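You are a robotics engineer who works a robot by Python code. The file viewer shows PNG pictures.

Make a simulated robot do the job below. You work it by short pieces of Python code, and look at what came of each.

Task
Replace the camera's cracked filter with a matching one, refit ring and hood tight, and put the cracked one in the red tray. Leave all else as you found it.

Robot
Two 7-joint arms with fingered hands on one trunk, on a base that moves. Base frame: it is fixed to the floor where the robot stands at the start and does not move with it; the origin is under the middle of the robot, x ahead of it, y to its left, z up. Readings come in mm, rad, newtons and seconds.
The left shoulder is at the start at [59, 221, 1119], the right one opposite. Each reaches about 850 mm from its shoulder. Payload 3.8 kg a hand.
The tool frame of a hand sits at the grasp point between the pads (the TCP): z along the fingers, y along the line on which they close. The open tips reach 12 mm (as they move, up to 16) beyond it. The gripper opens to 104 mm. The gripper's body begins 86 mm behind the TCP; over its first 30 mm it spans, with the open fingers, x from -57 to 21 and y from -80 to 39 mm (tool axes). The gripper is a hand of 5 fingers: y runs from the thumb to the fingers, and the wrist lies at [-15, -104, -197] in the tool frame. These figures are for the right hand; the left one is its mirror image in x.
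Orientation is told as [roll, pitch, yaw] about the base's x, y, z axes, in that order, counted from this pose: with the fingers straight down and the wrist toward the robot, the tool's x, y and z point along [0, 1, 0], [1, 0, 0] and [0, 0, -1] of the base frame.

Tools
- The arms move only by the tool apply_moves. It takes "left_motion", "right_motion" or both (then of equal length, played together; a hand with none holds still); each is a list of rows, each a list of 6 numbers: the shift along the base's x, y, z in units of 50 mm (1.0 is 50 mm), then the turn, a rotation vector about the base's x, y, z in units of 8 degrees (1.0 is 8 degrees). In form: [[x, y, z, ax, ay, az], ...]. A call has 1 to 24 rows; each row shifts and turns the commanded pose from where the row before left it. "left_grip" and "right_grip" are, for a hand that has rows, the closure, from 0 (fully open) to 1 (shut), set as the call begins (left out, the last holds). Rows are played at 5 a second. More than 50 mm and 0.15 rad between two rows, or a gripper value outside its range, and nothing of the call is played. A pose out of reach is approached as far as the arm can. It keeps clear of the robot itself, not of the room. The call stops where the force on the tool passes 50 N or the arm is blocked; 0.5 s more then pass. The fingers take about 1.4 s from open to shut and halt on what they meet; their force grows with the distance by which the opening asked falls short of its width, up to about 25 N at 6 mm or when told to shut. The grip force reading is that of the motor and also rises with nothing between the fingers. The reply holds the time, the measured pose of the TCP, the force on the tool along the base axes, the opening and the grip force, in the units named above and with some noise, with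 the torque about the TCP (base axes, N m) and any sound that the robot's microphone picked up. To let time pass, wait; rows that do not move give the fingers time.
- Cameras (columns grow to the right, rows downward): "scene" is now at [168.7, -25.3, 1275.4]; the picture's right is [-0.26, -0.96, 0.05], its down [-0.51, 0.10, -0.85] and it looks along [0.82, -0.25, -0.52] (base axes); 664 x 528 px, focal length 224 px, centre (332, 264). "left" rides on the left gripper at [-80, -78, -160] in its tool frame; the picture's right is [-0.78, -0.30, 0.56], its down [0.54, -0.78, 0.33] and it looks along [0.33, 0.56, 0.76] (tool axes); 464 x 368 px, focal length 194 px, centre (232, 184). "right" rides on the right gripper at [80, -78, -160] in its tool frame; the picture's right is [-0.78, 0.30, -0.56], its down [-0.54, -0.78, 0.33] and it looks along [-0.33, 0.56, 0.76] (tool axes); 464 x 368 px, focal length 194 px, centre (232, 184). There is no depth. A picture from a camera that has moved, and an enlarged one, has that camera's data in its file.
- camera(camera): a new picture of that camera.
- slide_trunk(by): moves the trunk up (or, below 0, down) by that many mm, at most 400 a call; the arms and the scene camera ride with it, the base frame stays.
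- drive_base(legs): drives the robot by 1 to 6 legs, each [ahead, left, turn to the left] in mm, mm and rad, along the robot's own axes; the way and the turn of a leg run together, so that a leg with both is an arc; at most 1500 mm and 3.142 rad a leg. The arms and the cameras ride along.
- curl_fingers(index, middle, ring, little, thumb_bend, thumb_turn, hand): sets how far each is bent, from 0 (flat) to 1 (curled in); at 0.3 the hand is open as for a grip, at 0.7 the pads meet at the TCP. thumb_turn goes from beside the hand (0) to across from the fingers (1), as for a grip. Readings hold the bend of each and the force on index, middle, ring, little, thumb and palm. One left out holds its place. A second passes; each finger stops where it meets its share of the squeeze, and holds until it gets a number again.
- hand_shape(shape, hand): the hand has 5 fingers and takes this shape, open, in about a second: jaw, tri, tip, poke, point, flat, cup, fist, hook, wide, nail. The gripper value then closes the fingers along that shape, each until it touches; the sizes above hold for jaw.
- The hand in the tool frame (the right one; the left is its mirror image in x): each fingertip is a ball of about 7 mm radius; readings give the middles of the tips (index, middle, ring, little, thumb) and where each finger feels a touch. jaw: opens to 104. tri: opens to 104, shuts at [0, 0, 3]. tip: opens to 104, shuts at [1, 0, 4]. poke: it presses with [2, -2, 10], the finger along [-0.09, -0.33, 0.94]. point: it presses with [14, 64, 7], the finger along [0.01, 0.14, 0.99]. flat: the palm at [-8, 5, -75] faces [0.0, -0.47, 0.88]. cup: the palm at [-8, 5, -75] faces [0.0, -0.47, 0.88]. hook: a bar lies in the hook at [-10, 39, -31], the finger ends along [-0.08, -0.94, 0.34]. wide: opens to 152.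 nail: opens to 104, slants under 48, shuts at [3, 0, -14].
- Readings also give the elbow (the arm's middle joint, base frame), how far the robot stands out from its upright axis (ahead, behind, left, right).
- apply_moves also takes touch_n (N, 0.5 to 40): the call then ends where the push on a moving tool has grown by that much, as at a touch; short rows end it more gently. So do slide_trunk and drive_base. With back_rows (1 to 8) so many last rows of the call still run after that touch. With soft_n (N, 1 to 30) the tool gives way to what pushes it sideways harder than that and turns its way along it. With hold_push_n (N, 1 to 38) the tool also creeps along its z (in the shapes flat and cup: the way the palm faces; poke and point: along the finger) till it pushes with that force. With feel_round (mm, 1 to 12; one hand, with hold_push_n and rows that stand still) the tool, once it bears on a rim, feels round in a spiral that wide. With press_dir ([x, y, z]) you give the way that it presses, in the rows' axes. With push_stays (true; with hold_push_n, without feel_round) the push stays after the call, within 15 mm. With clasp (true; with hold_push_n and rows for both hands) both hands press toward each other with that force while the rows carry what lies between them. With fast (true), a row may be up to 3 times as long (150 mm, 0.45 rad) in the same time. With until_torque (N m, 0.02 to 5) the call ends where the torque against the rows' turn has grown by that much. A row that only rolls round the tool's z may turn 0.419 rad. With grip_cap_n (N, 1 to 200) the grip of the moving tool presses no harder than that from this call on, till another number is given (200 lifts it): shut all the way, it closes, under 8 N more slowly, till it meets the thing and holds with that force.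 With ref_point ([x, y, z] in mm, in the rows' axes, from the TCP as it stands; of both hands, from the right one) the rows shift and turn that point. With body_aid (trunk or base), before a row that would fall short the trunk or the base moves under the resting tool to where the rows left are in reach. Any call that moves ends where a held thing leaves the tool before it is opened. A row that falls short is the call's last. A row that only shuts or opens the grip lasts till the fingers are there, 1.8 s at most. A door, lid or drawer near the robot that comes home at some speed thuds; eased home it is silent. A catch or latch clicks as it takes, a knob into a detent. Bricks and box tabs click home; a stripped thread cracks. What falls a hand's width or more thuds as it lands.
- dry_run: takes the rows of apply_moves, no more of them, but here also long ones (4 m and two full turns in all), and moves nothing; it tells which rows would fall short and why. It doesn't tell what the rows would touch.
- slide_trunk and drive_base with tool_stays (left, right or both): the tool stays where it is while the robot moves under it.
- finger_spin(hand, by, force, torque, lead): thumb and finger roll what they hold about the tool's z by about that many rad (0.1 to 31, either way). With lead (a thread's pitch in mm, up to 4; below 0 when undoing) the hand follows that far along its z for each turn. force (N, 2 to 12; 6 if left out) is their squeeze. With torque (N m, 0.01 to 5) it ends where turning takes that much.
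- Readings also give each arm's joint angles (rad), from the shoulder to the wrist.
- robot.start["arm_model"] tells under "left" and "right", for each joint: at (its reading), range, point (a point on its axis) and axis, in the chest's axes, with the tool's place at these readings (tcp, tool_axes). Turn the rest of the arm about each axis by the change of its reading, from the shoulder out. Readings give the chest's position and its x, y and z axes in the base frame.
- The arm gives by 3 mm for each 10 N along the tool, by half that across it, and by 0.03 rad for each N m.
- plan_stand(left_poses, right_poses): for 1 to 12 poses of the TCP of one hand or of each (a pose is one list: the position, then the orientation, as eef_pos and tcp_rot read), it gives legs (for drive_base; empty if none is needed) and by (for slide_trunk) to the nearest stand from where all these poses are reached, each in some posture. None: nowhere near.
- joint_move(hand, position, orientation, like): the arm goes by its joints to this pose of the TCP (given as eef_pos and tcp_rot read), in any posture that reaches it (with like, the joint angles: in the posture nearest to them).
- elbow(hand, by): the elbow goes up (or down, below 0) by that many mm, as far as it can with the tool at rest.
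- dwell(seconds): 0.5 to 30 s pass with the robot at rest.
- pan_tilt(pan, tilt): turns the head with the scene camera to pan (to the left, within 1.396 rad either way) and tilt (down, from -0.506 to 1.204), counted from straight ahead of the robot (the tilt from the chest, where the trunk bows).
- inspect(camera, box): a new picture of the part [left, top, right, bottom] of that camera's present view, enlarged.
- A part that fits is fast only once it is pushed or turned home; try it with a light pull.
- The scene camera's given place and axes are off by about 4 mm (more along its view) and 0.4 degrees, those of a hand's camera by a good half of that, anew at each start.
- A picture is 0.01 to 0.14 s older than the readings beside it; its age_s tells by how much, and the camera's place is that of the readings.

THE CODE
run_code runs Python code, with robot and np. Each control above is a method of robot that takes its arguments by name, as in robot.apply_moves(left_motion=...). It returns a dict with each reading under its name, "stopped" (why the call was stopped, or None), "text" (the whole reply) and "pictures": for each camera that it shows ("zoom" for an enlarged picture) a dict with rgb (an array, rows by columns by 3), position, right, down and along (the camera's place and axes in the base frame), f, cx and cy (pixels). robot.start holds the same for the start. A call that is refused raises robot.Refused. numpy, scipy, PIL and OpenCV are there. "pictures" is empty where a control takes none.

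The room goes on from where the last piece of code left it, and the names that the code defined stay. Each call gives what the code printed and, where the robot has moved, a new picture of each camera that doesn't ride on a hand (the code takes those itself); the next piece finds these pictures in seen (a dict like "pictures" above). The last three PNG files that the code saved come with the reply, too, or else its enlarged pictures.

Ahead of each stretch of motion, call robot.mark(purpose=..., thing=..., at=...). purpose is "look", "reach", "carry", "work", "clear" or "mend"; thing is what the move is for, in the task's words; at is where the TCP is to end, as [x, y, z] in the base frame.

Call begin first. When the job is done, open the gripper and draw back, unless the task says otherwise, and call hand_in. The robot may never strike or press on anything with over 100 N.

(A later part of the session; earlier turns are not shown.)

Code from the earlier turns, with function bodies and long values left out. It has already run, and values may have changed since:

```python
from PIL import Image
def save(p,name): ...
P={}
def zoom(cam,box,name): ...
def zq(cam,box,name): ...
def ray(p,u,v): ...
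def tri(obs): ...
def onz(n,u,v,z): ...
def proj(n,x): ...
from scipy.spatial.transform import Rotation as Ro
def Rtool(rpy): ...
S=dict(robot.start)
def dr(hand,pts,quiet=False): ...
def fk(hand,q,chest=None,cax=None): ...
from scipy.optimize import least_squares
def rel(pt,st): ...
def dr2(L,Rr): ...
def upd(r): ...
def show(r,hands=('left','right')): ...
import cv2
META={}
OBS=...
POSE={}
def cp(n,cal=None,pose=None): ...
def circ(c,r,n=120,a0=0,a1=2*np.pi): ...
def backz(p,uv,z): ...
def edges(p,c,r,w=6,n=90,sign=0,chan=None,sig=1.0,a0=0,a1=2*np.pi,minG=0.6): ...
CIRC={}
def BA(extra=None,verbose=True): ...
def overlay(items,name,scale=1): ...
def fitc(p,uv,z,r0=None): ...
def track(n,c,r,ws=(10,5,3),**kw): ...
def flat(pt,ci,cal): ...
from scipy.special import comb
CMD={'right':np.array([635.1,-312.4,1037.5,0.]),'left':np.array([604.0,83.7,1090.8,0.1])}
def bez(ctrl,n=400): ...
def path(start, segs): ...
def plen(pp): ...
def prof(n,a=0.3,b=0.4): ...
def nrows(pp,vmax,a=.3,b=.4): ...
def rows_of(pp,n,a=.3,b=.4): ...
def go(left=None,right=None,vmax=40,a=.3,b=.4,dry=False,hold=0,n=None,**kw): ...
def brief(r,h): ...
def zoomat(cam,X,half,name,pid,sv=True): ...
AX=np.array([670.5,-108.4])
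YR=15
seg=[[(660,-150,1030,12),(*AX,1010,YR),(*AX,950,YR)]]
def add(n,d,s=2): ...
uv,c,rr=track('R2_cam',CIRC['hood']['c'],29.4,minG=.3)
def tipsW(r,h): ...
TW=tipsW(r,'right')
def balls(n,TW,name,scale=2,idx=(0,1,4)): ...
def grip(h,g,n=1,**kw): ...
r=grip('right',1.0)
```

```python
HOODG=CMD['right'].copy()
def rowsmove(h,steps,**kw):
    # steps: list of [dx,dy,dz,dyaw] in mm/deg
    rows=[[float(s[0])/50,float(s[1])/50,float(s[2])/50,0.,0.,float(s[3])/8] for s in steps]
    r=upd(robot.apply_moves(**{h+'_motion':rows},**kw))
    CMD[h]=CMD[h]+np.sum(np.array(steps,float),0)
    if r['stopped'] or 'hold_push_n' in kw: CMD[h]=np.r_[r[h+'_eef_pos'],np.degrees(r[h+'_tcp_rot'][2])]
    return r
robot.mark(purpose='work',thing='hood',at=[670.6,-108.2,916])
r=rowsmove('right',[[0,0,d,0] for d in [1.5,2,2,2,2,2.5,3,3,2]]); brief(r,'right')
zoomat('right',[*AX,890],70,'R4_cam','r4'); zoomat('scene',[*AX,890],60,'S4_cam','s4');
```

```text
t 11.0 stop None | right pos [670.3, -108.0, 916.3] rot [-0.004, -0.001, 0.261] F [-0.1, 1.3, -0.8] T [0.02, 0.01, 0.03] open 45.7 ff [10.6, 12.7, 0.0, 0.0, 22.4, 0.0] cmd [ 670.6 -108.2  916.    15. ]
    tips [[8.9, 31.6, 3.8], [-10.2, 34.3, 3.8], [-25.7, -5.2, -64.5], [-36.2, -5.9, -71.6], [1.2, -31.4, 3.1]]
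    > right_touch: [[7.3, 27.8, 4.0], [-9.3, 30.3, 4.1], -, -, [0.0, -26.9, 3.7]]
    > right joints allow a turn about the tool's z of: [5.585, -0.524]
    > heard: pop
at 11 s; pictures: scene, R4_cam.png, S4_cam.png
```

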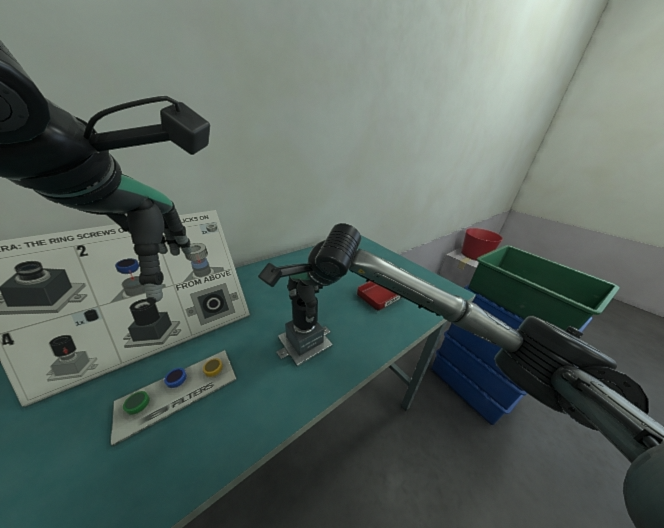

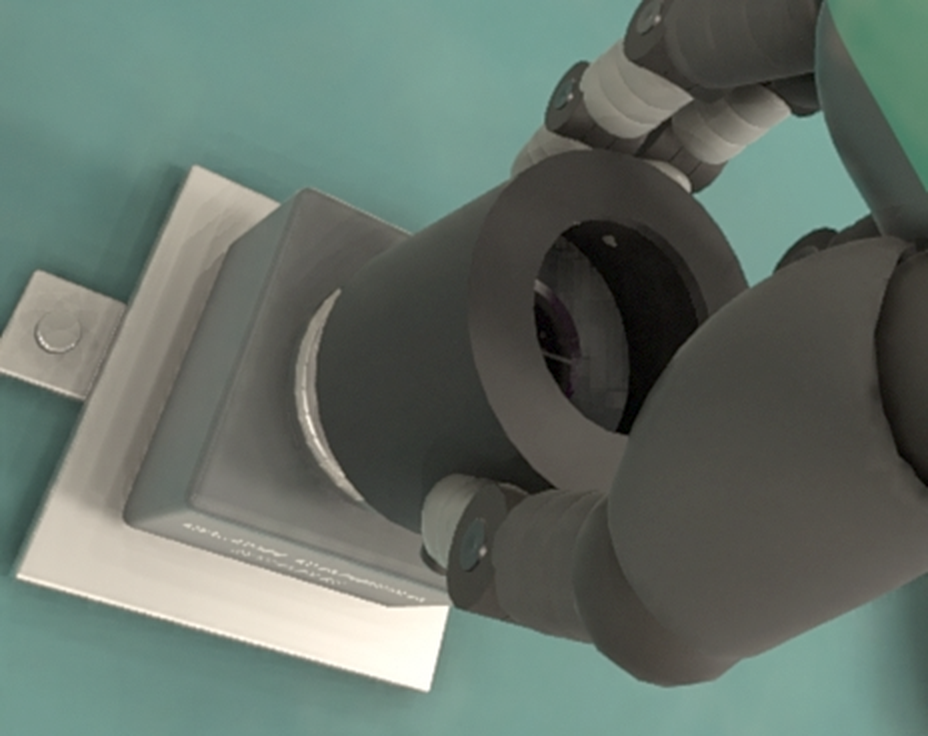

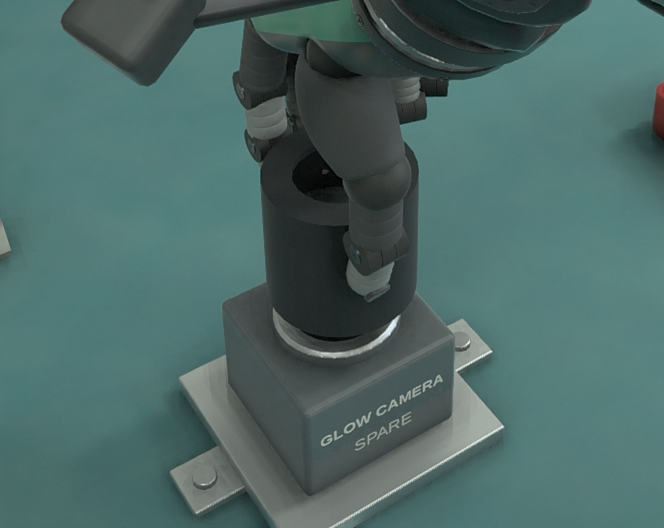

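```python
def fit3(p,uv,c0,r0):
    def f(x):
        X=backz(p,uv,x[2]); return np.linalg.norm(X[:,:2]-x[:2],axis=1)-r0
    return least_squares(f,c0,loss='cauchy',f_scale=.25).x
it=[]
for n,z in [('R3_cam',917),('R4_cam',935)]:
    p=cp(n); c=np.array([670.5,-108.4,z])
    for w in (9,5,3):
        uv=edges(p,c,29.3,w=w,minG=.25,a0=np.radians(-40),a1=np.radians(190)); c=fit3(p,uv,c,29.3)
    tcp=P[n]['position']-Rtool([-.004,-.001,.261])@[80,-78,-160]
    print(n,c.round(1),'rel tcp',(c-tcp).round(1)); it.append((n,[(c,29.3)],uv))
overlay(it,'ov.png',2)
HS=np.array([678.,-268.])
seg=[[(670.6,-108.2,955,YR)],[(670.6,-108.2,990,YR),(675,-190,985,8),(*HS,960,0),(*HS,852,0)]]
go(right=seg,dry=True)
```

```text
R3_cam [ 671.5 -108.5  917. ] rel tcp [ 0.1 -0.6 21.8]
R4_cam [ 665.5 -107.9  943.8] rel tcp [-6.   0.2 28.4]
10 every row is in reach
at 11 s; pictures: scene, ov.png
```

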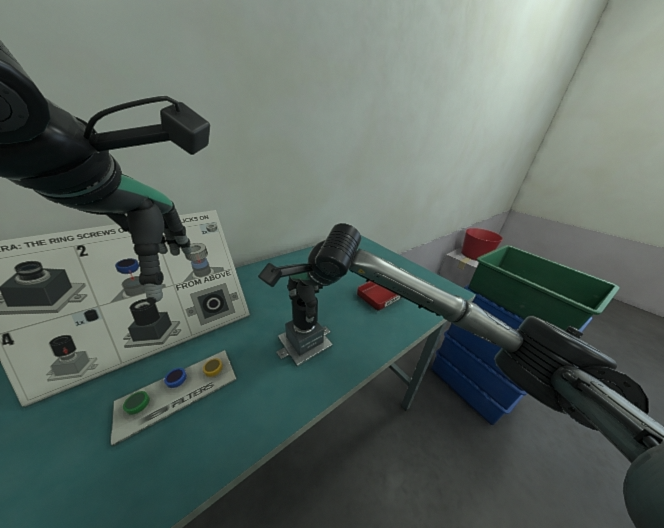

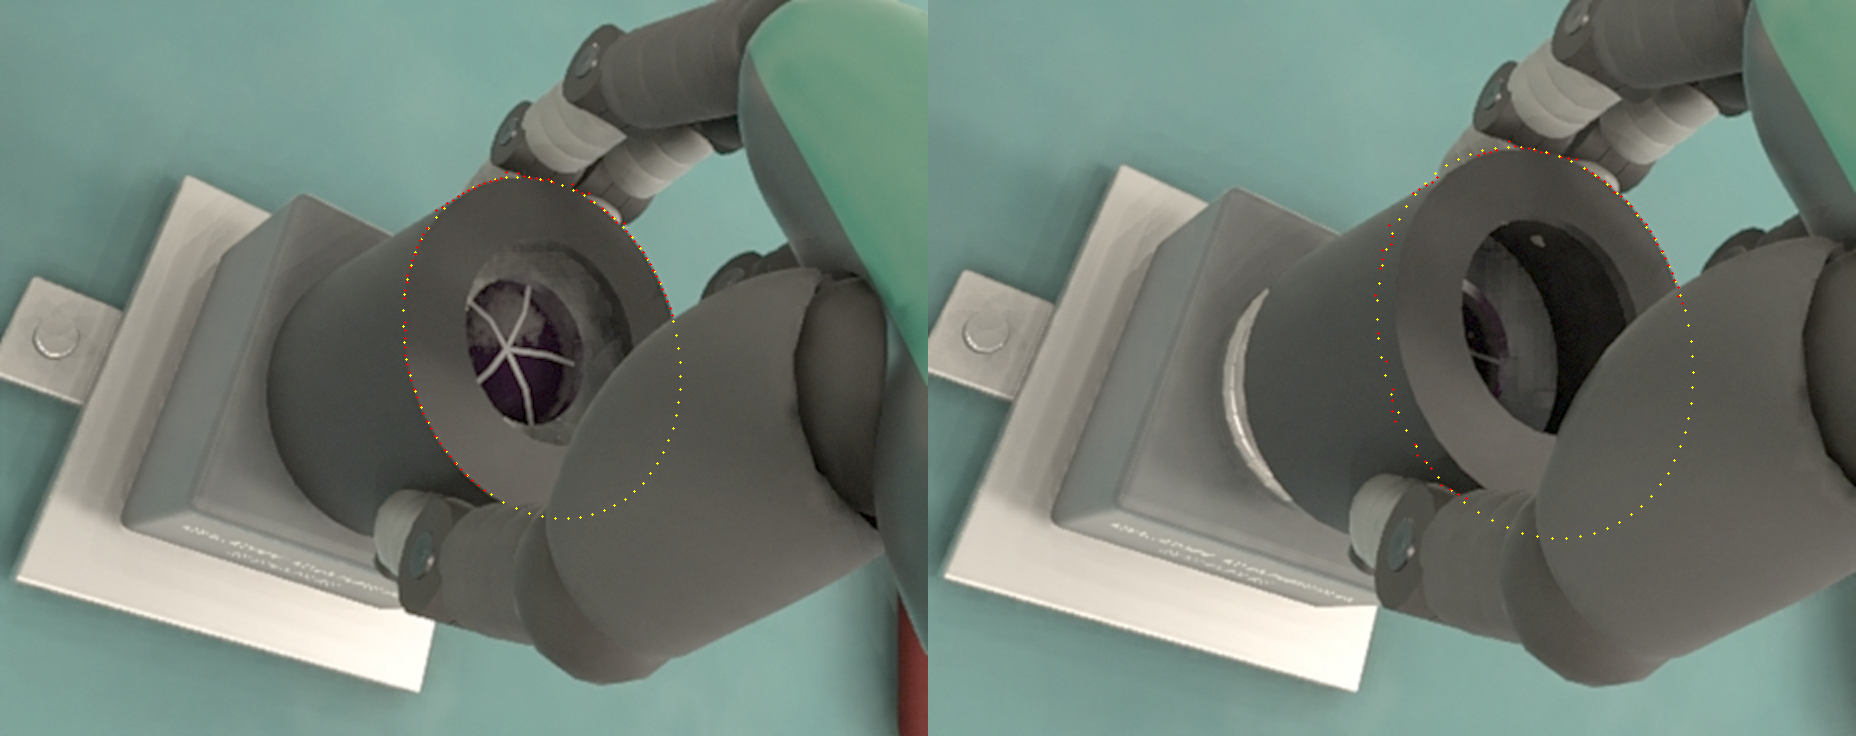

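```python
n='R4_cam'; p=cp(n)
c=fit3(p,np.array([(470,320),(490,205),(575,150),(680,183),(745,285),(545,478),(490,410)])/2,[670,-108,935],29.3)
for w in (3,2):
    uv=edges(p,c,29.3,w=w,minG=.25,a0=np.radians(-40),a1=np.radians(190)); c=fit3(p,uv,c,29.3)
tcp=P[n]['position']-Rtool([-.004,-.001,.261])@[80,-78,-160]; print(c.round(1),(c-tcp).round(1))
if abs((c-tcp)[2]-21.8)<5:
    robot.mark(purpose='carry',thing='hood',at=[*HS,841])
    r=go(right=seg,vmax=36,a=.25); brief(r,'right')
    zoomat('scene',[*AX,885],50,'S5_cam','s5'); zoomat('left',[*AX,885],60,'L5_cam','l5'); zoomat('right',[*HS,840],70,'R5_hood','r5');
```

```text
[ 672.8 -111.2  936. ] [ 1.3 -3.2 20.6]
t 13.8 stop None | right pos [678.5, -269.3, 852.7] rot [-0.002, -0.001, -0.002] F [0.5, -0.1, -0.4] T [0.02, 0.01, 0.01] open 44.9 ff [11.3, 14.4, 0.0, 0.0, 24.6, 0.1] cmd [ 678. -268.  852.    0.]
    tips [[8.9, 31.6, 3.8], [-8.5, 34.7, 3.5], [-24.6, -4.4, -64.3], [-36.2, -5.9, -71.6], [-0.2, -30.0, 3.1]]
    > right_touch: [[7.2, 28.3, 4.5], [-8.2, 30.4, 3.6], -, -, [-1.1, -26.3, 3.2]]
    > right joints allow a turn about the tool's z of: [5.585, -0.524]
at 14 s; pictures: scene, S5_cam.png, L5_cam.png, R5_hood.png
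```

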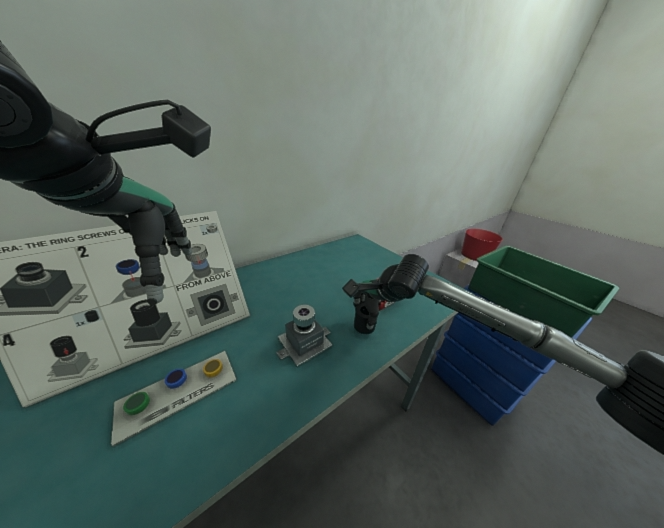

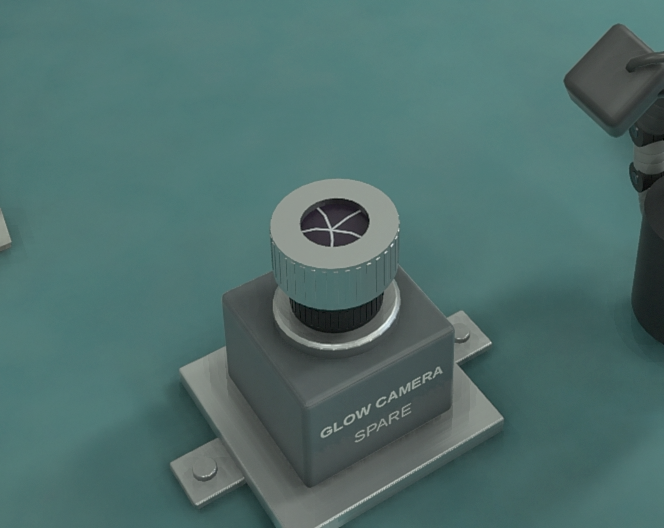

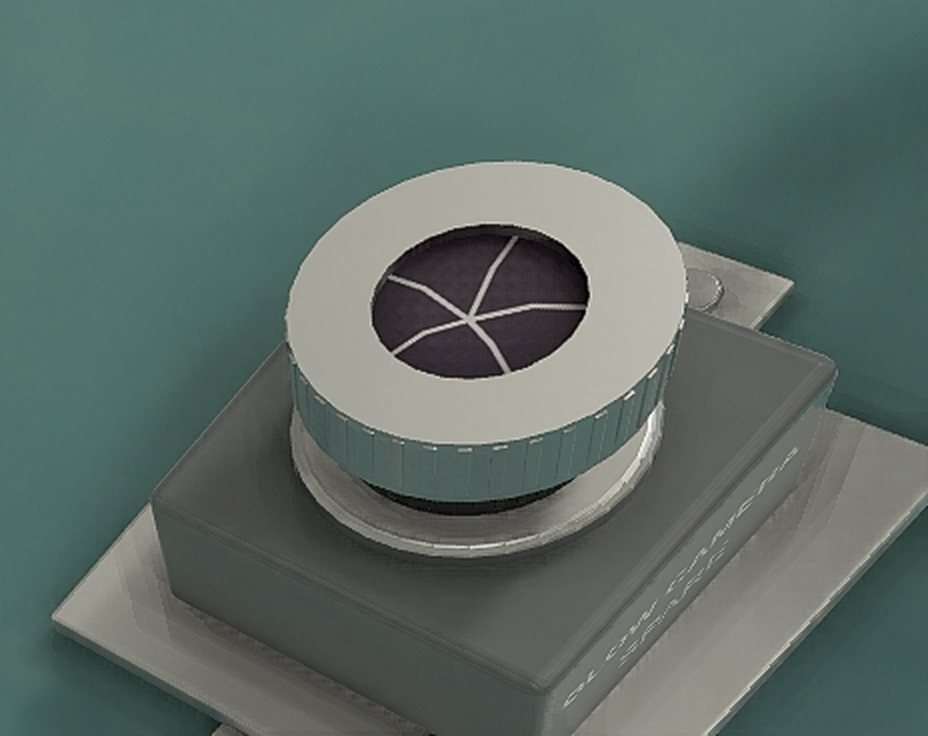

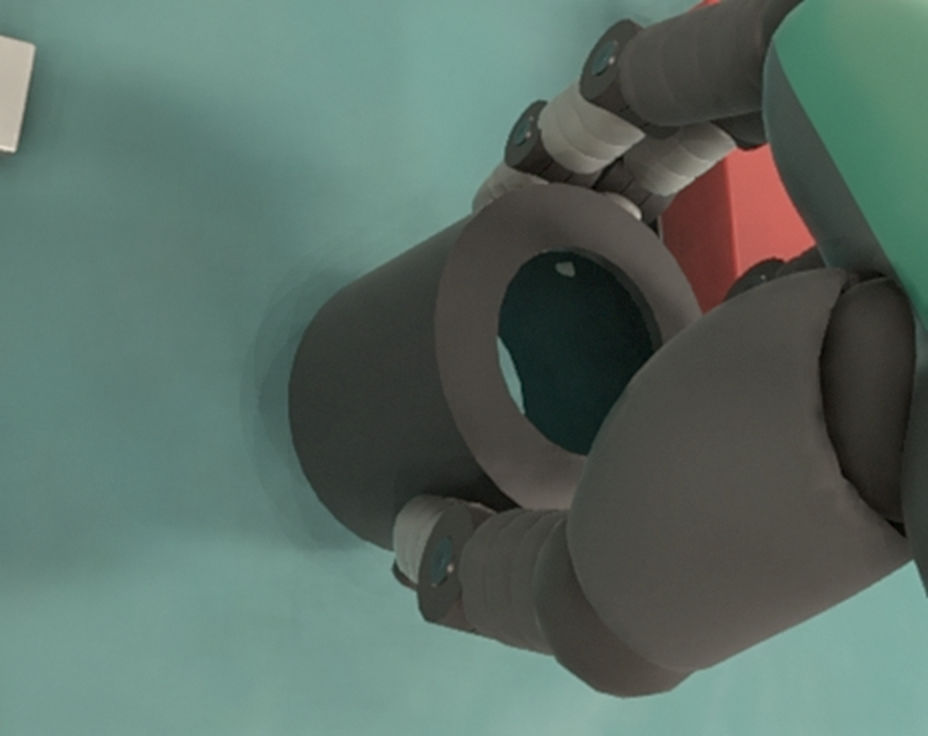

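```python
r=rowsmove('right',[[0,0,-3,0]]*3+[[0,0,-2,0]]*5,touch_n=3); brief(r,'right')
HOODS=CMD['right'].copy()
CIRC['ring']=dict(c=np.array([670.5,-108.4,908.]),r=25,obs={}); CIRC['ringi']=dict(c=np.array([670.5,-108.4,908.]),r=13,obs={})
it=[]
for n in ['S5_cam','L5_cam']:
    uv,c,rr=track(n,[670.5,-108.4,908],25,ws=(6,4,2),minG=.5); CIRC['ring']['obs'][n]=uv; print(n,len(uv),c.round(1),round(rr,1))
    uv2,c2,r2=track(n,[670.5,-108.4,908],13.3,ws=(6,4,2),minG=2,sign=1); CIRC['ringi']['obs'][n]=uv2; print(n,len(uv2),c2.round(1),round(r2,1))
    it.append((n,[(c,rr),(c2,r2)],uv))
add('S5_cam',dict(BL=(179,372),FR=(504,417),boltl=(204,467),crack=(331,231)),1)
add('L5_cam',dict(BL=(52,615),crack=(469,318)))
BA(flat,verbose=False)
for k in ['hood','ring','ringi']: print(k,CIRC[k]['c'].round(1),round(CIRC[k]['r'],2))
p=cp('S5_cam')
zs=[(np.r_[AX,z],25) for z in (885,890)]+[(np.r_[AX,z],26) for z in (861,865)]
overlay([('S5_cam',zs,[]),('L5_cam',zs,[])],'ov.png',2)
```

```text
t 16.0 stop stopped in row 8 (right hand): the force on the tool changed by as much as was asked; the commanded pose now lies on the row's line, as far along as the tool got | right pos [679.4, -267.1, 838.2] rot [-0.004, -0.003, -0.002] F [0.3, 0.0, 0.3] T [-0.04, -0.02, 0.04] open 44.9 ff [11.3, 14.3, 0.0, 0.0, 24.6, 0.0] cmd [ 6.794e+02 -2.671e+02  8.382e+02 -1.000e-01]
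    tips [[8.9, 31.6, 3.8], [-8.5, 34.7, 3.5], [-24.6, -4.4, -64.3], [-36.2, -5.9, -71.6], [-0.2, -30.0, 3.1]]
    > right_touch: [[7.0, 27.9, 3.7], [-8.1, 29.7, 3.7], -, -, [-0.9, -26.8, 3.0]]
    > right joints allow a turn about the tool's z of: [5.585, -0.524]
    > stopped in row 8 (right hand): the force on the tool changed by as much as was asked; the commanded pose now lies on the row's line, as far along as the tool got
S5_cam 86 [ 671.  -108.6  908. ] 24.4
S5_cam 90 [ 671.  -108.6  908. ] 13.2
L5_cam 89 [ 671.  -109.1  908. ] 24.4
L5_cam 90 [ 671.  -109.1  908. ] 13.3
hood [ 670.6 -108.5  916.8] 29.28
ring [ 670.1 -108.4  909.3] 24.33
ringi [ 670.  -108.4  909.2] 13.26
at 16 s; pictures: scene
```

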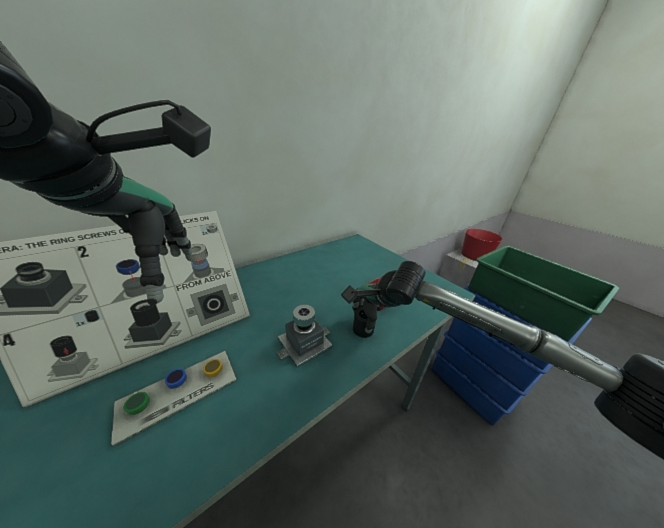

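```python
overlay([('S5_cam',zs,[])],'ov.png',2)
CMD['right']=np.array([678.3,-268.,838.4,0.]); HOODS=CMD['right'].copy()
AX=np.array([670.4,-108.4]); YL=-35
robot.mark(purpose='clear',thing='hood',at=[665,-350,925])
r=grip('right',0.2); brief(r,'right')
segR=[[(678.3,-268,875,0)],[(678.3,-268,915,0),(672,-310,925,-3),(665,-350,925,-5)]]
segL=[[(630,0,1075,-15),(*AX,1030,YL),(*AX,945,YL)]]
go(left=segL,right=segR,dry=True)
r=upd(robot.hand_shape(shape='tip',hand='left')); brief(r,'left')
robot.mark(purpose='reach',thing='ring',at=[*AX,902])
r=go(left=segL,right=segR,left_grip=0.25,vmax=36); brief(r,'left'); brief(r,'right')
zoomat('left',[*AX,885],75,'L6_cam','l6'); zoomat('scene',[*AX,905],60,'S6_cam','s6');
```

```text
t 17.6 stop None | right pos [678.5, -268.5, 837.2] rot [-0.002, -0.001, -0.002] F [-0.5, 0.3, 0.3] T [-0.01, -0.01, -0.01] open 84.4 ff [0.1, 0.0, 0.1, 0.0, 0.1, 0.0] cmd [ 678.3 -268.   838.4    0. ]
    tips [[7.6, 48.9, 3.9], [-9.0, 49.1, 4.3], [-25.1, -6.5, -55.4], [-35.4, -8.6, -61.4], [1.0, -50.5, 3.1]]
    > left_mean force: [0.02, -0.06, 0.05]
    > right_mean force: [0.08, 0.38, 0.47]
    > right joints allow a turn about the tool's z of: [5.585, -0.524]
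9 every row is in reach
t 18.5 stop None | left pos [602.9, 85.1, 1089.9] rot [0.001, 0.003, 0.002] F [-0.4, -0.1, 0.8] T [-0.01, -0.03, 0.0] open 103.6 ff [0.1, 0.0, 0.1, 0.0, 0.0, 0.1] cmd [6.0400e+02 8.3700e+01 1.0908e+03 1.0000e-01]
    tips [[-0.6, 58.5, 3.4], [9.3, -4.8, -42.2], [25.0, -6.7, -50.8], [36.7, -7.0, -55.8], [-0.7, -58.8, 1.7]]
t 21.6 stop None | left pos [670.1, -105.9, 945.9] rot [-0.003, 0.002, -0.611] F [0.2, 0.1, 0.3] T [0.03, 0.01, -0.01] open 78.4 ff [0.0, 0.1, 0.0, 0.1, 0.0, 0.0] cmd [ 670.4 -108.4  945.   -35. ]
    tips [[-0.2, 45.9, 3.8], [8.7, -3.9, -46.7], [25.2, -6.9, -54.6], [35.9, -8.3, -61.4], [0.7, -47.5, 2.8]]
    > left joints allow a turn about the tool's z of: [1.571, -1.92]
    > right joints allow a turn about the tool's z of: [5.585, -0.349]
t 21.6 stop None | right pos [665.1, -351.1, 923.8] rot [-0.001, 0.002, -0.085] F [0.4, -0.1, 0.1] T [-0.03, 0.01, 0.0] open 84.4 ff [0.0, 0.0, 0.0, 0.1, 0.0, 0.0] cmd [ 665. -350.  925.   -5.]
    tips [[7.6, 48.9, 3.9], [-9.0, 49.1, 4.3], [-25.1, -6.5, -55.4], [-36.9, -8.5, -62.1], [1.0, -50.5, 3.1]]
    > left joints allow a turn about the tool's z of: [1.571, -1.92]
    > right joints allow a turn about the tool's z of: [5.585, -0.349]
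at 22 s; pictures: scene, ov.png, L6_cam.png, S6_cam.png
```

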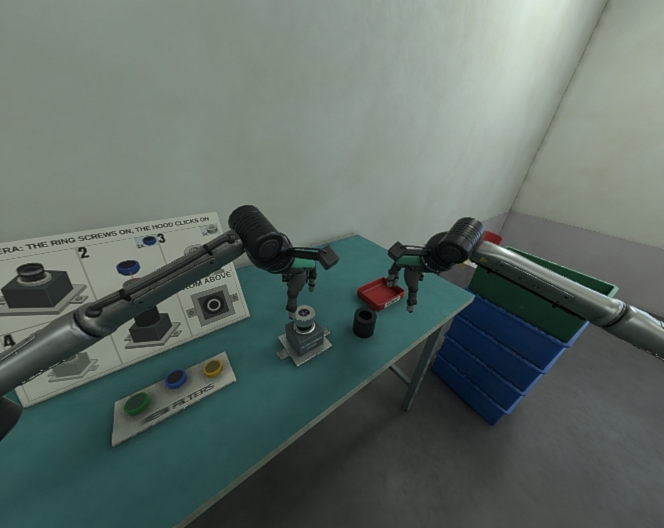

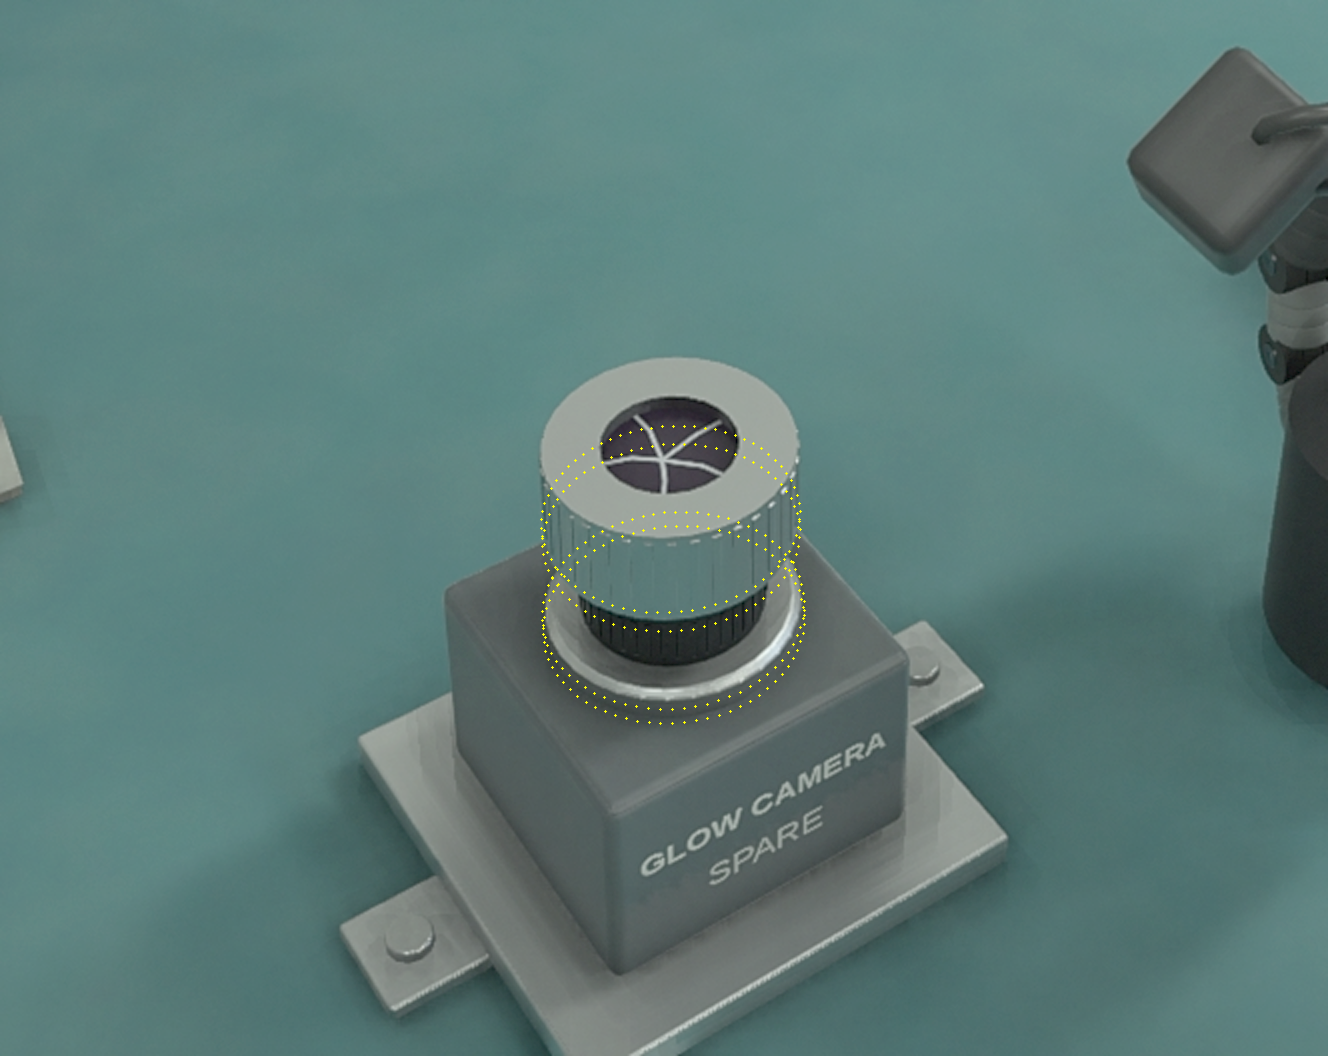

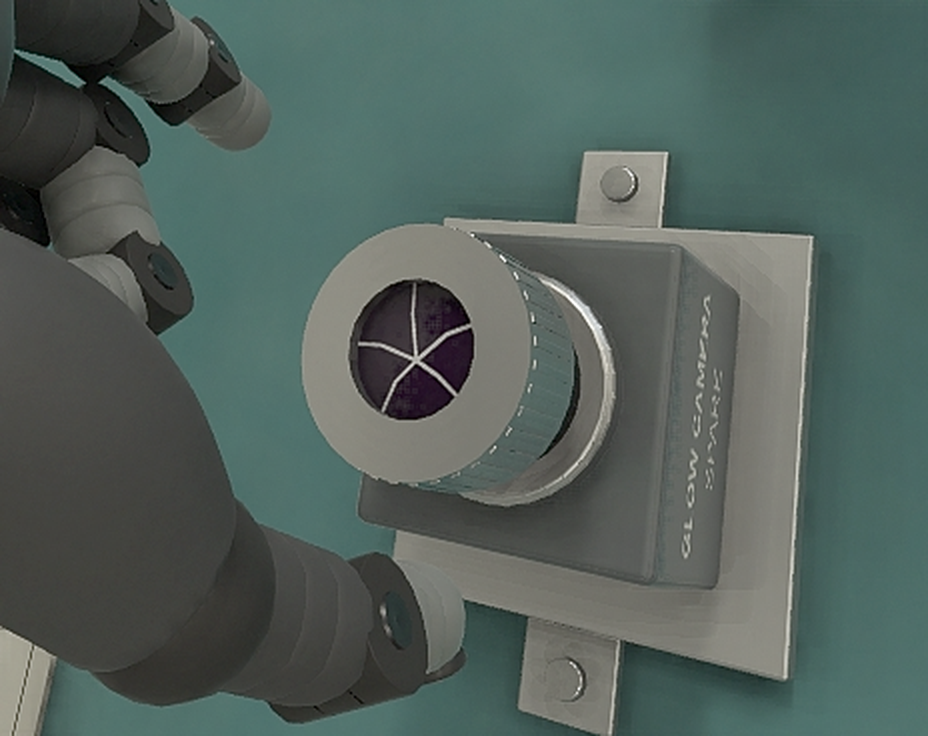

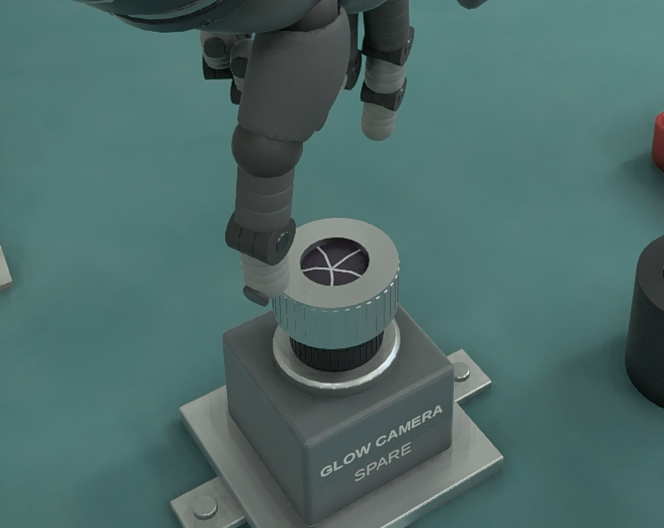

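```python
RL6=dict(r)
add('L6_cam',dict(FL=(787,679),FR=(813,237),BR=(444,218),boltl=(562,679),boltr=(618,184),crack=(416,359)))
n='L6_cam'
uv,c,rr=track(n,CIRC['ring']['c'],24.35,ws=(6,4,2),minG=.5); CIRC['ring']['obs'][n]=uv; print(n,len(uv),c.round(1),round(rr,2))
uv2,c2,r2=track(n,CIRC['ring']['c'],13.3,ws=(6,4,2),minG=2,sign=1); CIRC['ringi']['obs'][n]=uv2; print(n,len(uv2),c2.round(1),round(r2,2))
add('R3_cam',dict(FL=(16,579),FR=(419,691),BL=(187,177),boltl=(55,336),crack=(507,349)))
_f=flat
def flat2(pt,ci,cal): return np.r_[flat(pt,ci,cal),(ci['ring'][:2]-ci['hood'][:2])/.2,(ci['ring'][:3]-ci['ringi'][:3])/.2]
BA(flat2)
def tcp_of(n,rot):
    h=META[n][0]; off=[80,-78,-160] if h=='right' else [-80,-78,-160]
    return P[n]['position']-Rtool(rot)@off, POSE.get(META[n][1],np.zeros(6))[:3]
print(tcp_of(n,r['left_tcp_rot']))
balls('L6_cam',tipsW(r,'left'),'a.png',idx=(0,4)); balls('S6_cam',tipsW(r,'left'),'b.png',idx=(0,4))
```

```text
L6_cam 86 [ 671.2 -108.8  909.3] 24.2
L6_cam 90 [ 671.3 -108.8  909.3] 13.2
cost 73.9 2044
scene [0.1 1.4 8. ] [-0.27 -0.16  0.02]
left [-0.3  0.  -1.3] [ 0.12 -0.08 -0.12]
right [ 0.5 -0.3  0.2] [-0.04  0.    0.26]
FL [607.4 -81.2 810.5] [1.2 0.9 1.8]
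FR [ 643.7 -173.2  810.5] [1.3 1.  1.8]
BL [699.1 -44.8 810.5] [1.4 1.  1.8]
BR [ 735.7 -137.   810.5] [1.5 1.1 1.8]
crack [ 670.8 -107.5  904.9] [1.3 0.9 1.6]
boltl [649.  -51.4 809.5] [1.3 0.9 1.9]
boltr [ 693.7 -166.7  809.5] [1.4 1.  1.9]
matBL [612.8 264.2 808.5] [1.8 1.7 2.4]
matBR [685.2  78.8 808.5] [2.  1.2 2.4]
matFR [606.6  47.5 808.5] [1.7 1.  2.4]
boardTR [ 933.2   81.  1067.6] [15.2  2.4  4.8]
hood [ 671.3 -108.9  916.7   29.3] [1.3 0.9 1.6 0.1]
g [592.5 216.1 827.   14.4] [1.4 1.3 2.  0.1]
b [628.6 162.4 827.   14.3] [1.5 1.2 2.  0.1]
y [636.2  94.3 827.   14.4] [1.5 1.1 2.  0.1]
ring [ 671.3 -109.   908.5   24.4] [1.3 0.9 1.6 0.1]
ringi [ 671.3 -109.   908.4   13.3] [1.3 0.9 1.6 0.1]
(array([ 670.44457621, -107.83109928,  945.20504094]), array([-0.42168895,  0.07557214,  0.17976841]))
at 22 s; pictures: a.png, b.png
```

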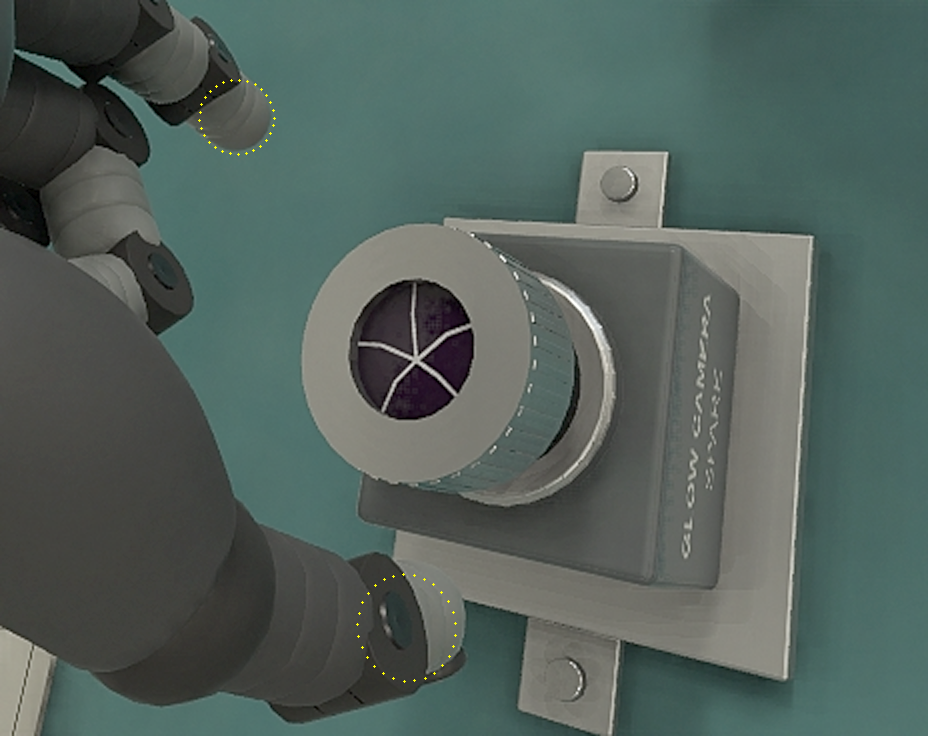

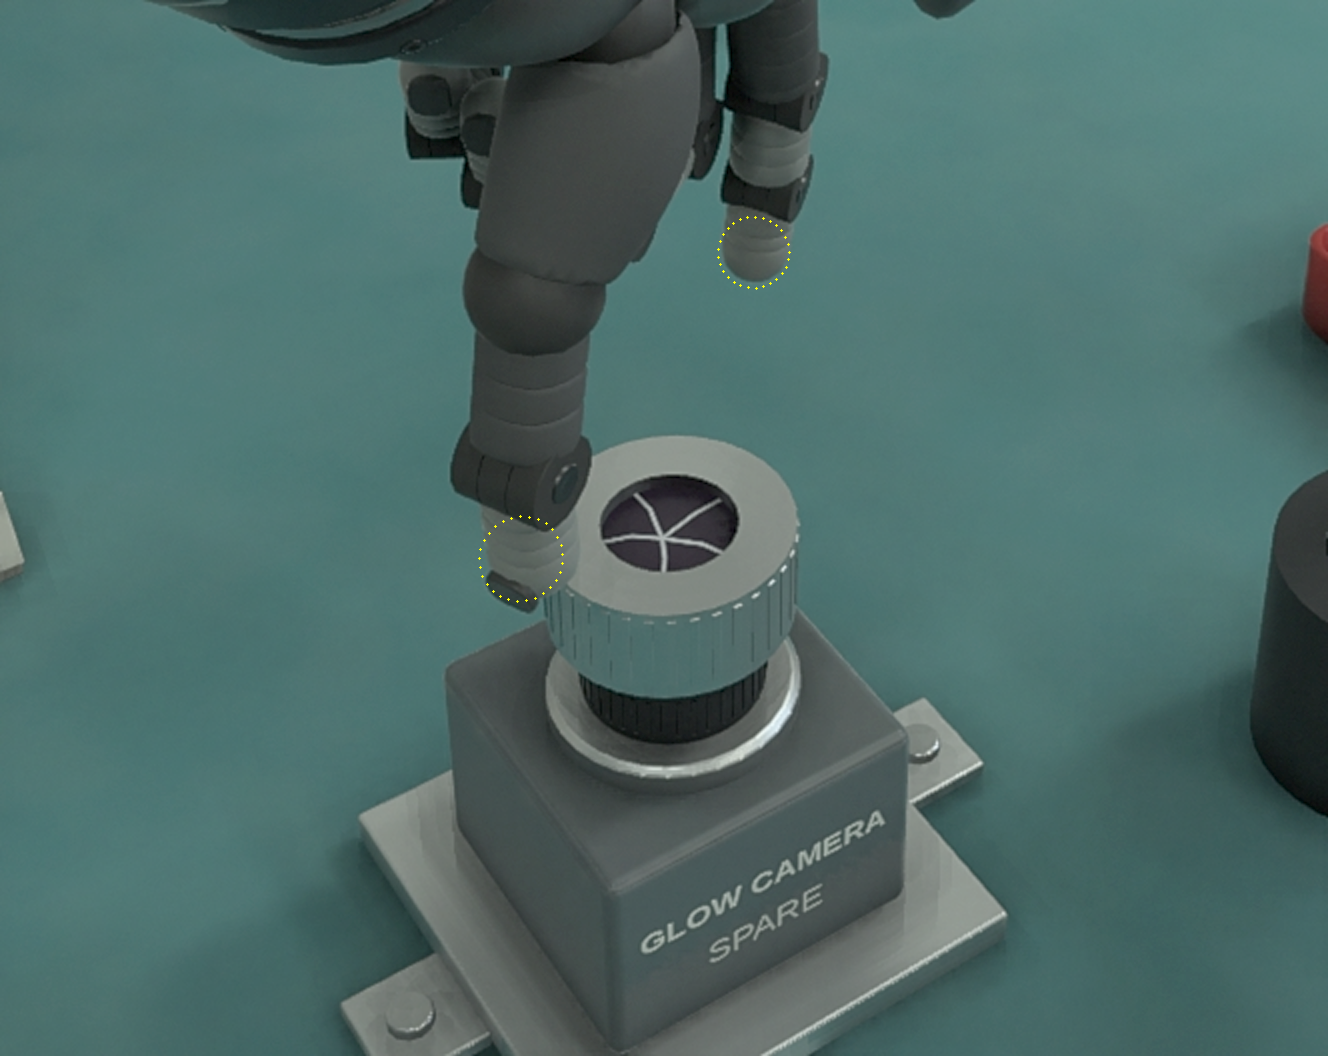

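```python
AX=np.array([671.3,-109.0])
r=go(left=[[CMD['left']+[0.7,-0.8,-43.7,0]]],vmax=18,left_grip=0.36); brief(r,'left')
r=grip('left',1.0); brief(r,'left')
RINGG=CMD['left'].copy()
zoomat('left',[*AX,895],55,'L7_cam','l7'); zoomat('scene',[*AX,895],40,'S7_cam','s7');
```

```text
t 22.9 stop None | left pos [669.7, -108.1, 901.2] rot [-0.003, 0.002, -0.611] F [-0.7, 0.6, 0.0] T [0.0, 0.0, 0.01] open 67.1 ff [0.0, 0.0, 0.1, 0.0, 0.1, 0.0] cmd [ 671.1 -109.2  901.3  -35. ]
    tips [[0.1, 40.0, 3.9], [8.7, -3.9, -46.7], [25.2, -6.9, -54.6], [35.9, -8.3, -61.4], [-0.3, -41.2, 2.7]]
    > left joints allow a turn about the tool's z of: [1.571, -1.92]
t 25.1 stop None | left pos [668.9, -108.5, 902.1] rot [-0.003, 0.002, -0.611] F [-1.4, -0.5, 0.1] T [0.06, 0.03, 0.01] open 39.3 ff [23.0, 0.1, 0.0, 0.0, 24.4, 0.0] cmd [ 671.1 -109.2  901.3  -35. ]
    tips [[1.3, 31.3, 3.9], [8.5, -4.1, -53.0], [25.7, -7.6, -61.0], [36.4, -8.1, -66.9], [-0.3, -25.2, 3.2]]
    > left_mean force: [-0.17, 0.05, 0.09]
    > left_touch: [[0.9, 27.0, 4.1], -, -, -, [0.6, -21.2, 2.4]]
    > right_mean force: [0.04, 0.07, 0.06]
    > left joints allow a turn about the tool's z of: [1.571, -1.92]
at 25 s; pictures: scene, L7_cam.png, S7_cam.png
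```

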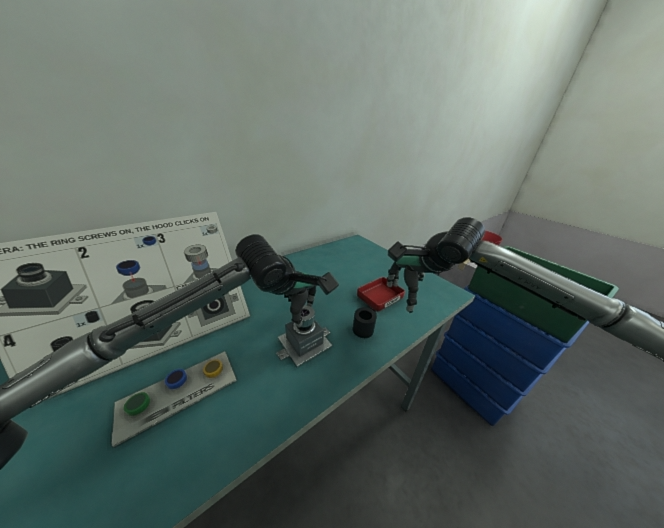

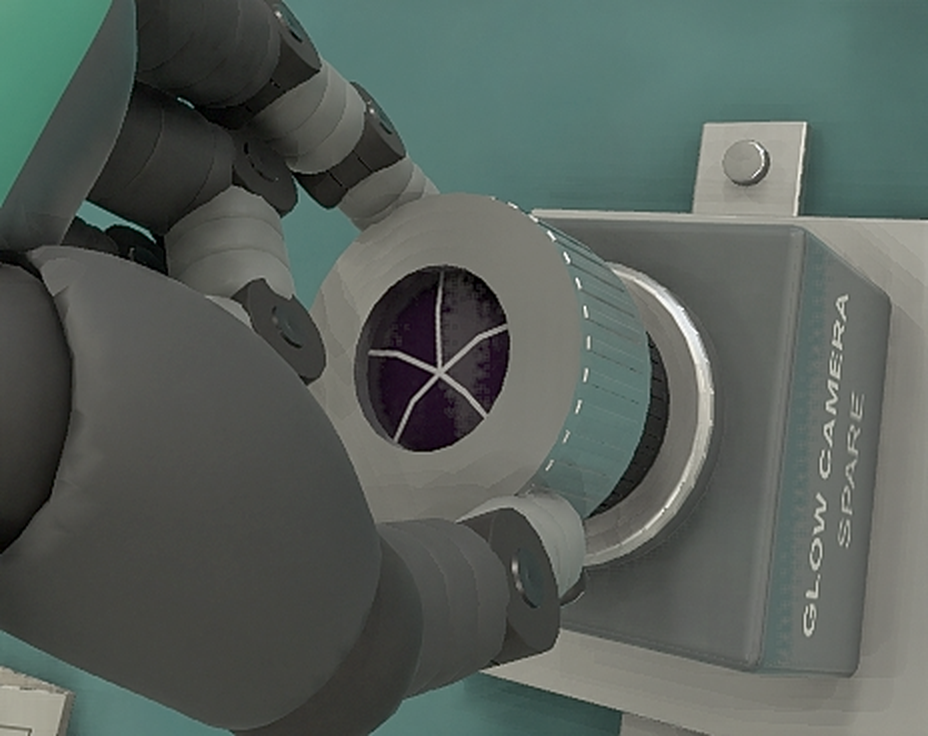

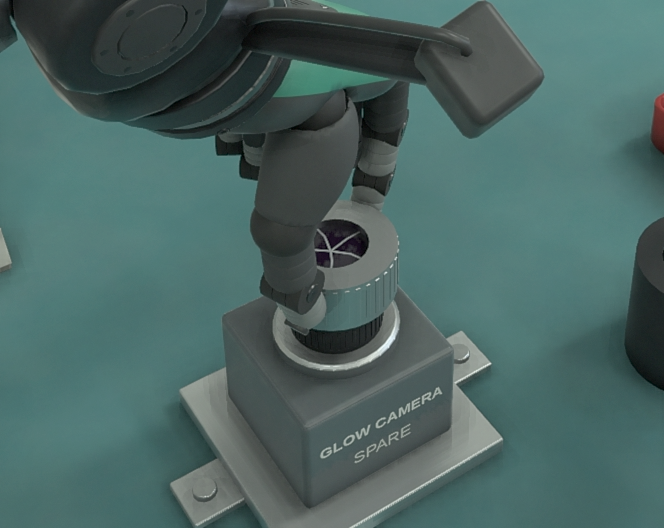

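```python
def twist(h,degs,off_tool,**kw):
    # turn about a vertical axis at off_tool (tool x,y) from the TCP
    Rt=Rtool([0,0,np.radians(CMD[h][3])]); ref=Rt@np.array([off_tool[0],off_tool[1],0.])
    r=upd(robot.apply_moves(**{h+'_motion':[[0.,0.,0.,0.,0.,float(d)/8] for d in degs]},ref_point=[float(v) for v in ref],**kw))
    tot=sum(degs) if not r['stopped'] else np.degrees(r[h+'_tcp_rot'][2])-CMD[h][3]
    new=Ro.from_euler('z',tot,degrees=True).apply(ref); CMD[h][:3]+=ref-new; CMD[h][3]+=tot
    return r
robot.mark(purpose='work',thing='ring',at=[670,-109,902])
for i in range(4):
    r=twist('left',[2.5,2.5],(0.6,2.9)); brief(r,'left')
    if i>=1 and abs(r['left_wrist_torque'][2])<0.06: break
zoomat('left',[*AX,895],55,'L8_cam','l8');
```

```text
t 25.9 stop None | left pos [669.2, -109.7, 901.0] rot [-0.005, 0.003, -0.535] F [-3.0, -2.2, 0.0] T [-0.05, 0.01, -0.16] open 38.3 ff [22.8, 0.1, 0.0, 0.1, 24.2, 0.0] cmd [ 671.  -109.4  901.3  -30. ]
    tips [[0.9, 31.3, 3.9], [9.3, -2.1, -58.6], [24.7, -4.9, -64.8], [37.2, -5.8, -70.7], [3.1, -25.5, 3.3]]
    > left_touch: [[0.3, 26.5, 4.2], -, -, -, [2.7, -20.3, 1.7]]
    > left joints allow a turn about the tool's z of: [1.745, -1.92]
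t 26.8 stop None | left pos [669.1, -110.2, 901.0] rot [0.0, 0.004, -0.446] F [-1.4, -3.0, 0.0] T [-0.07, -0.02, -0.28] open 37.7 ff [23.5, 0.0, 0.0, 0.1, 23.3, 0.0] cmd [ 670.9 -109.7  901.3  -25. ]
    tips [[0.7, 29.6, 3.7], [9.3, -2.1, -58.6], [25.2, -3.6, -66.1], [36.9, -4.5, -71.2], [4.7, -24.9, 1.6]]
    > left_touch: [[-0.3, 27.5, 4.8], -, -, -, [4.3, -21.0, 2.2]]
    > left joints allow a turn about the tool's z of: [1.745, -1.745]
t 27.7 stop None | left pos [670.4, -108.5, 900.9] rot [-0.003, 0.0, -0.364] F [-1.8, -2.1, -0.4] T [0.0, -0.02, -0.36] open 37.4 ff [23.1, 0.0, 0.0, 0.0, 23.8, 0.0] cmd [ 670.9 -109.9  901.3  -20. ]
    tips [[0.7, 29.6, 3.7], [9.3, -2.1, -58.6], [25.2, -3.6, -66.1], [36.9, -4.5, -71.2], [3.5, -26.4, 3.1]]
    > left_touch: [[0.5, 25.7, 3.6], -, -, -, [2.7, -21.0, 2.1]]
    > left joints allow a turn about the tool's z of: [1.92, -1.745]
t 28.6 stop None | left pos [670.3, -108.4, 900.9] rot [-0.004, 0.0, -0.274] F [1.6, -1.0, -0.2] T [-0.04, 0.0, -0.24] open 37.1 ff [23.9, 0.1, 0.0, 0.1, 22.2, 0.0] cmd [ 670.9 -110.2  901.3  -15. ]
    tips [[1.7, 29.8, 4.1], [9.3, -2.1, -58.6], [25.2, -3.6, -66.1], [36.9, -4.5, -71.2], [1.9, -25.1, 3.3]]
    > left_touch: [[0.7, 26.6, 3.8], -, -, -, [1.7, -20.7, 2.6]]
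    > left joints allow a turn about the tool's z of: [1.92, -1.571]
at 29 s; pictures: scene, L8_cam.png
```

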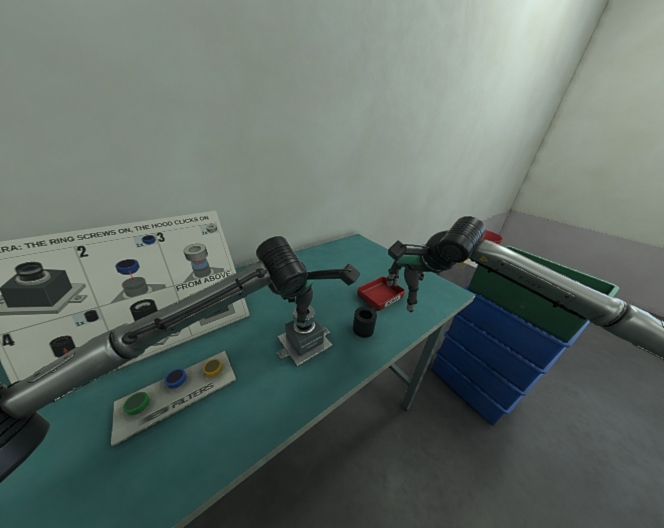

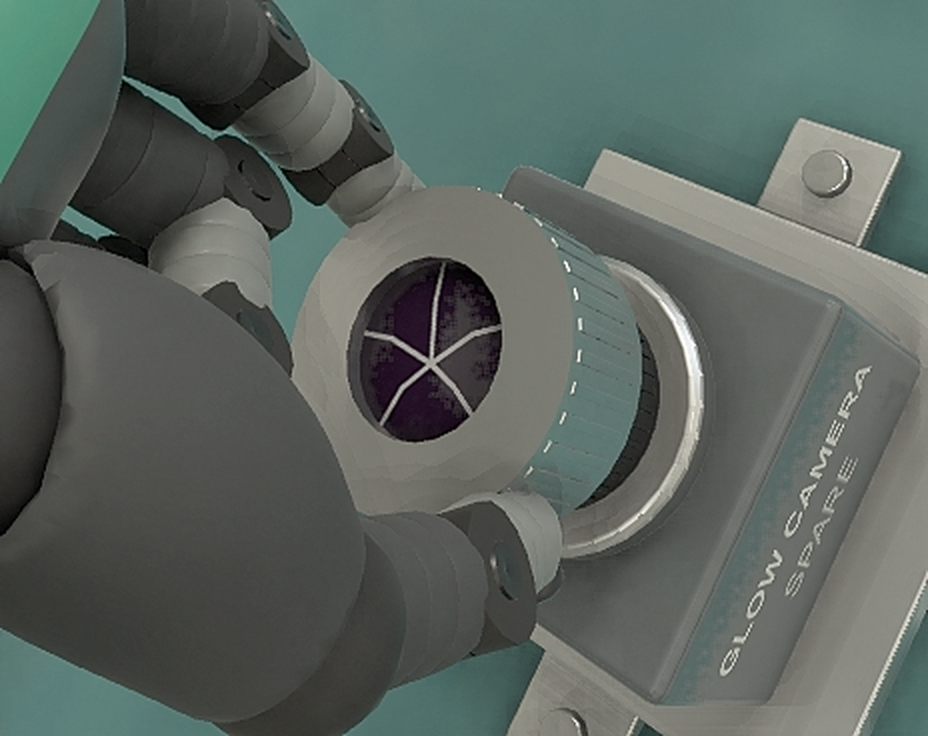

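```python
r=upd(robot.finger_spin(hand='left',by=-6.3,force=10,lead=-1.5)); brief(r,'left')
print({k:v for k,v in r.items() if k not in S or not k.startswith(('left_','right_','text','pictures'))})
zoomat('left',[*AX,895],55,'L9_cam','l9'); zoomat('scene',[*AX,895],40,'S9_cam','s9');
```

```text
t 85.0 stop None | left pos [673.0, -108.5, 903.7] rot [-0.003, -0.001, 0.804] F [-0.4, -1.2, -1.5] T [0.01, -0.01, 0.0] open 54.9 ff [0.0, 0.0, 0.0, 0.0, 0.0, 0.0] cmd [ 670.9 -110.2  901.3  -15. ]
    tips [[0.4, 34.2, 3.3], [9.0, -3.2, -47.2], [25.1, -6.7, -56.0], [36.9, -7.8, -61.9], [0.0, -36.6, 2.8]]
    > left_mean force: [-0.12, 0.3, -0.19]
    > right_mean force: [0.18, -0.02, -0.4]
    > fingers rolled: -6.301
    > strokes: 6
{'stopped': None, 't': 85.0, 'trunk travel left (down, up)': [-200.0, 256.0], 'robot x, y, heading': [121.4, -30.4, 0.003], 'stands out': [620.0, 365.0, 322.0, 564.0], 'chest position': [138.2, -28.3, 1126.8], 'chest axes': [[0.985, 0.0, -0.1723], [0.0, 1.0, 0.0001], [0.1723, -0.0001, 0.985]], 'head pan, tilt': [-0.271, 0.377], 'fingers rolled': -6.301, 'strokes': 6}
at 85 s; pictures: scene, L9_cam.png, S9_cam.png
```

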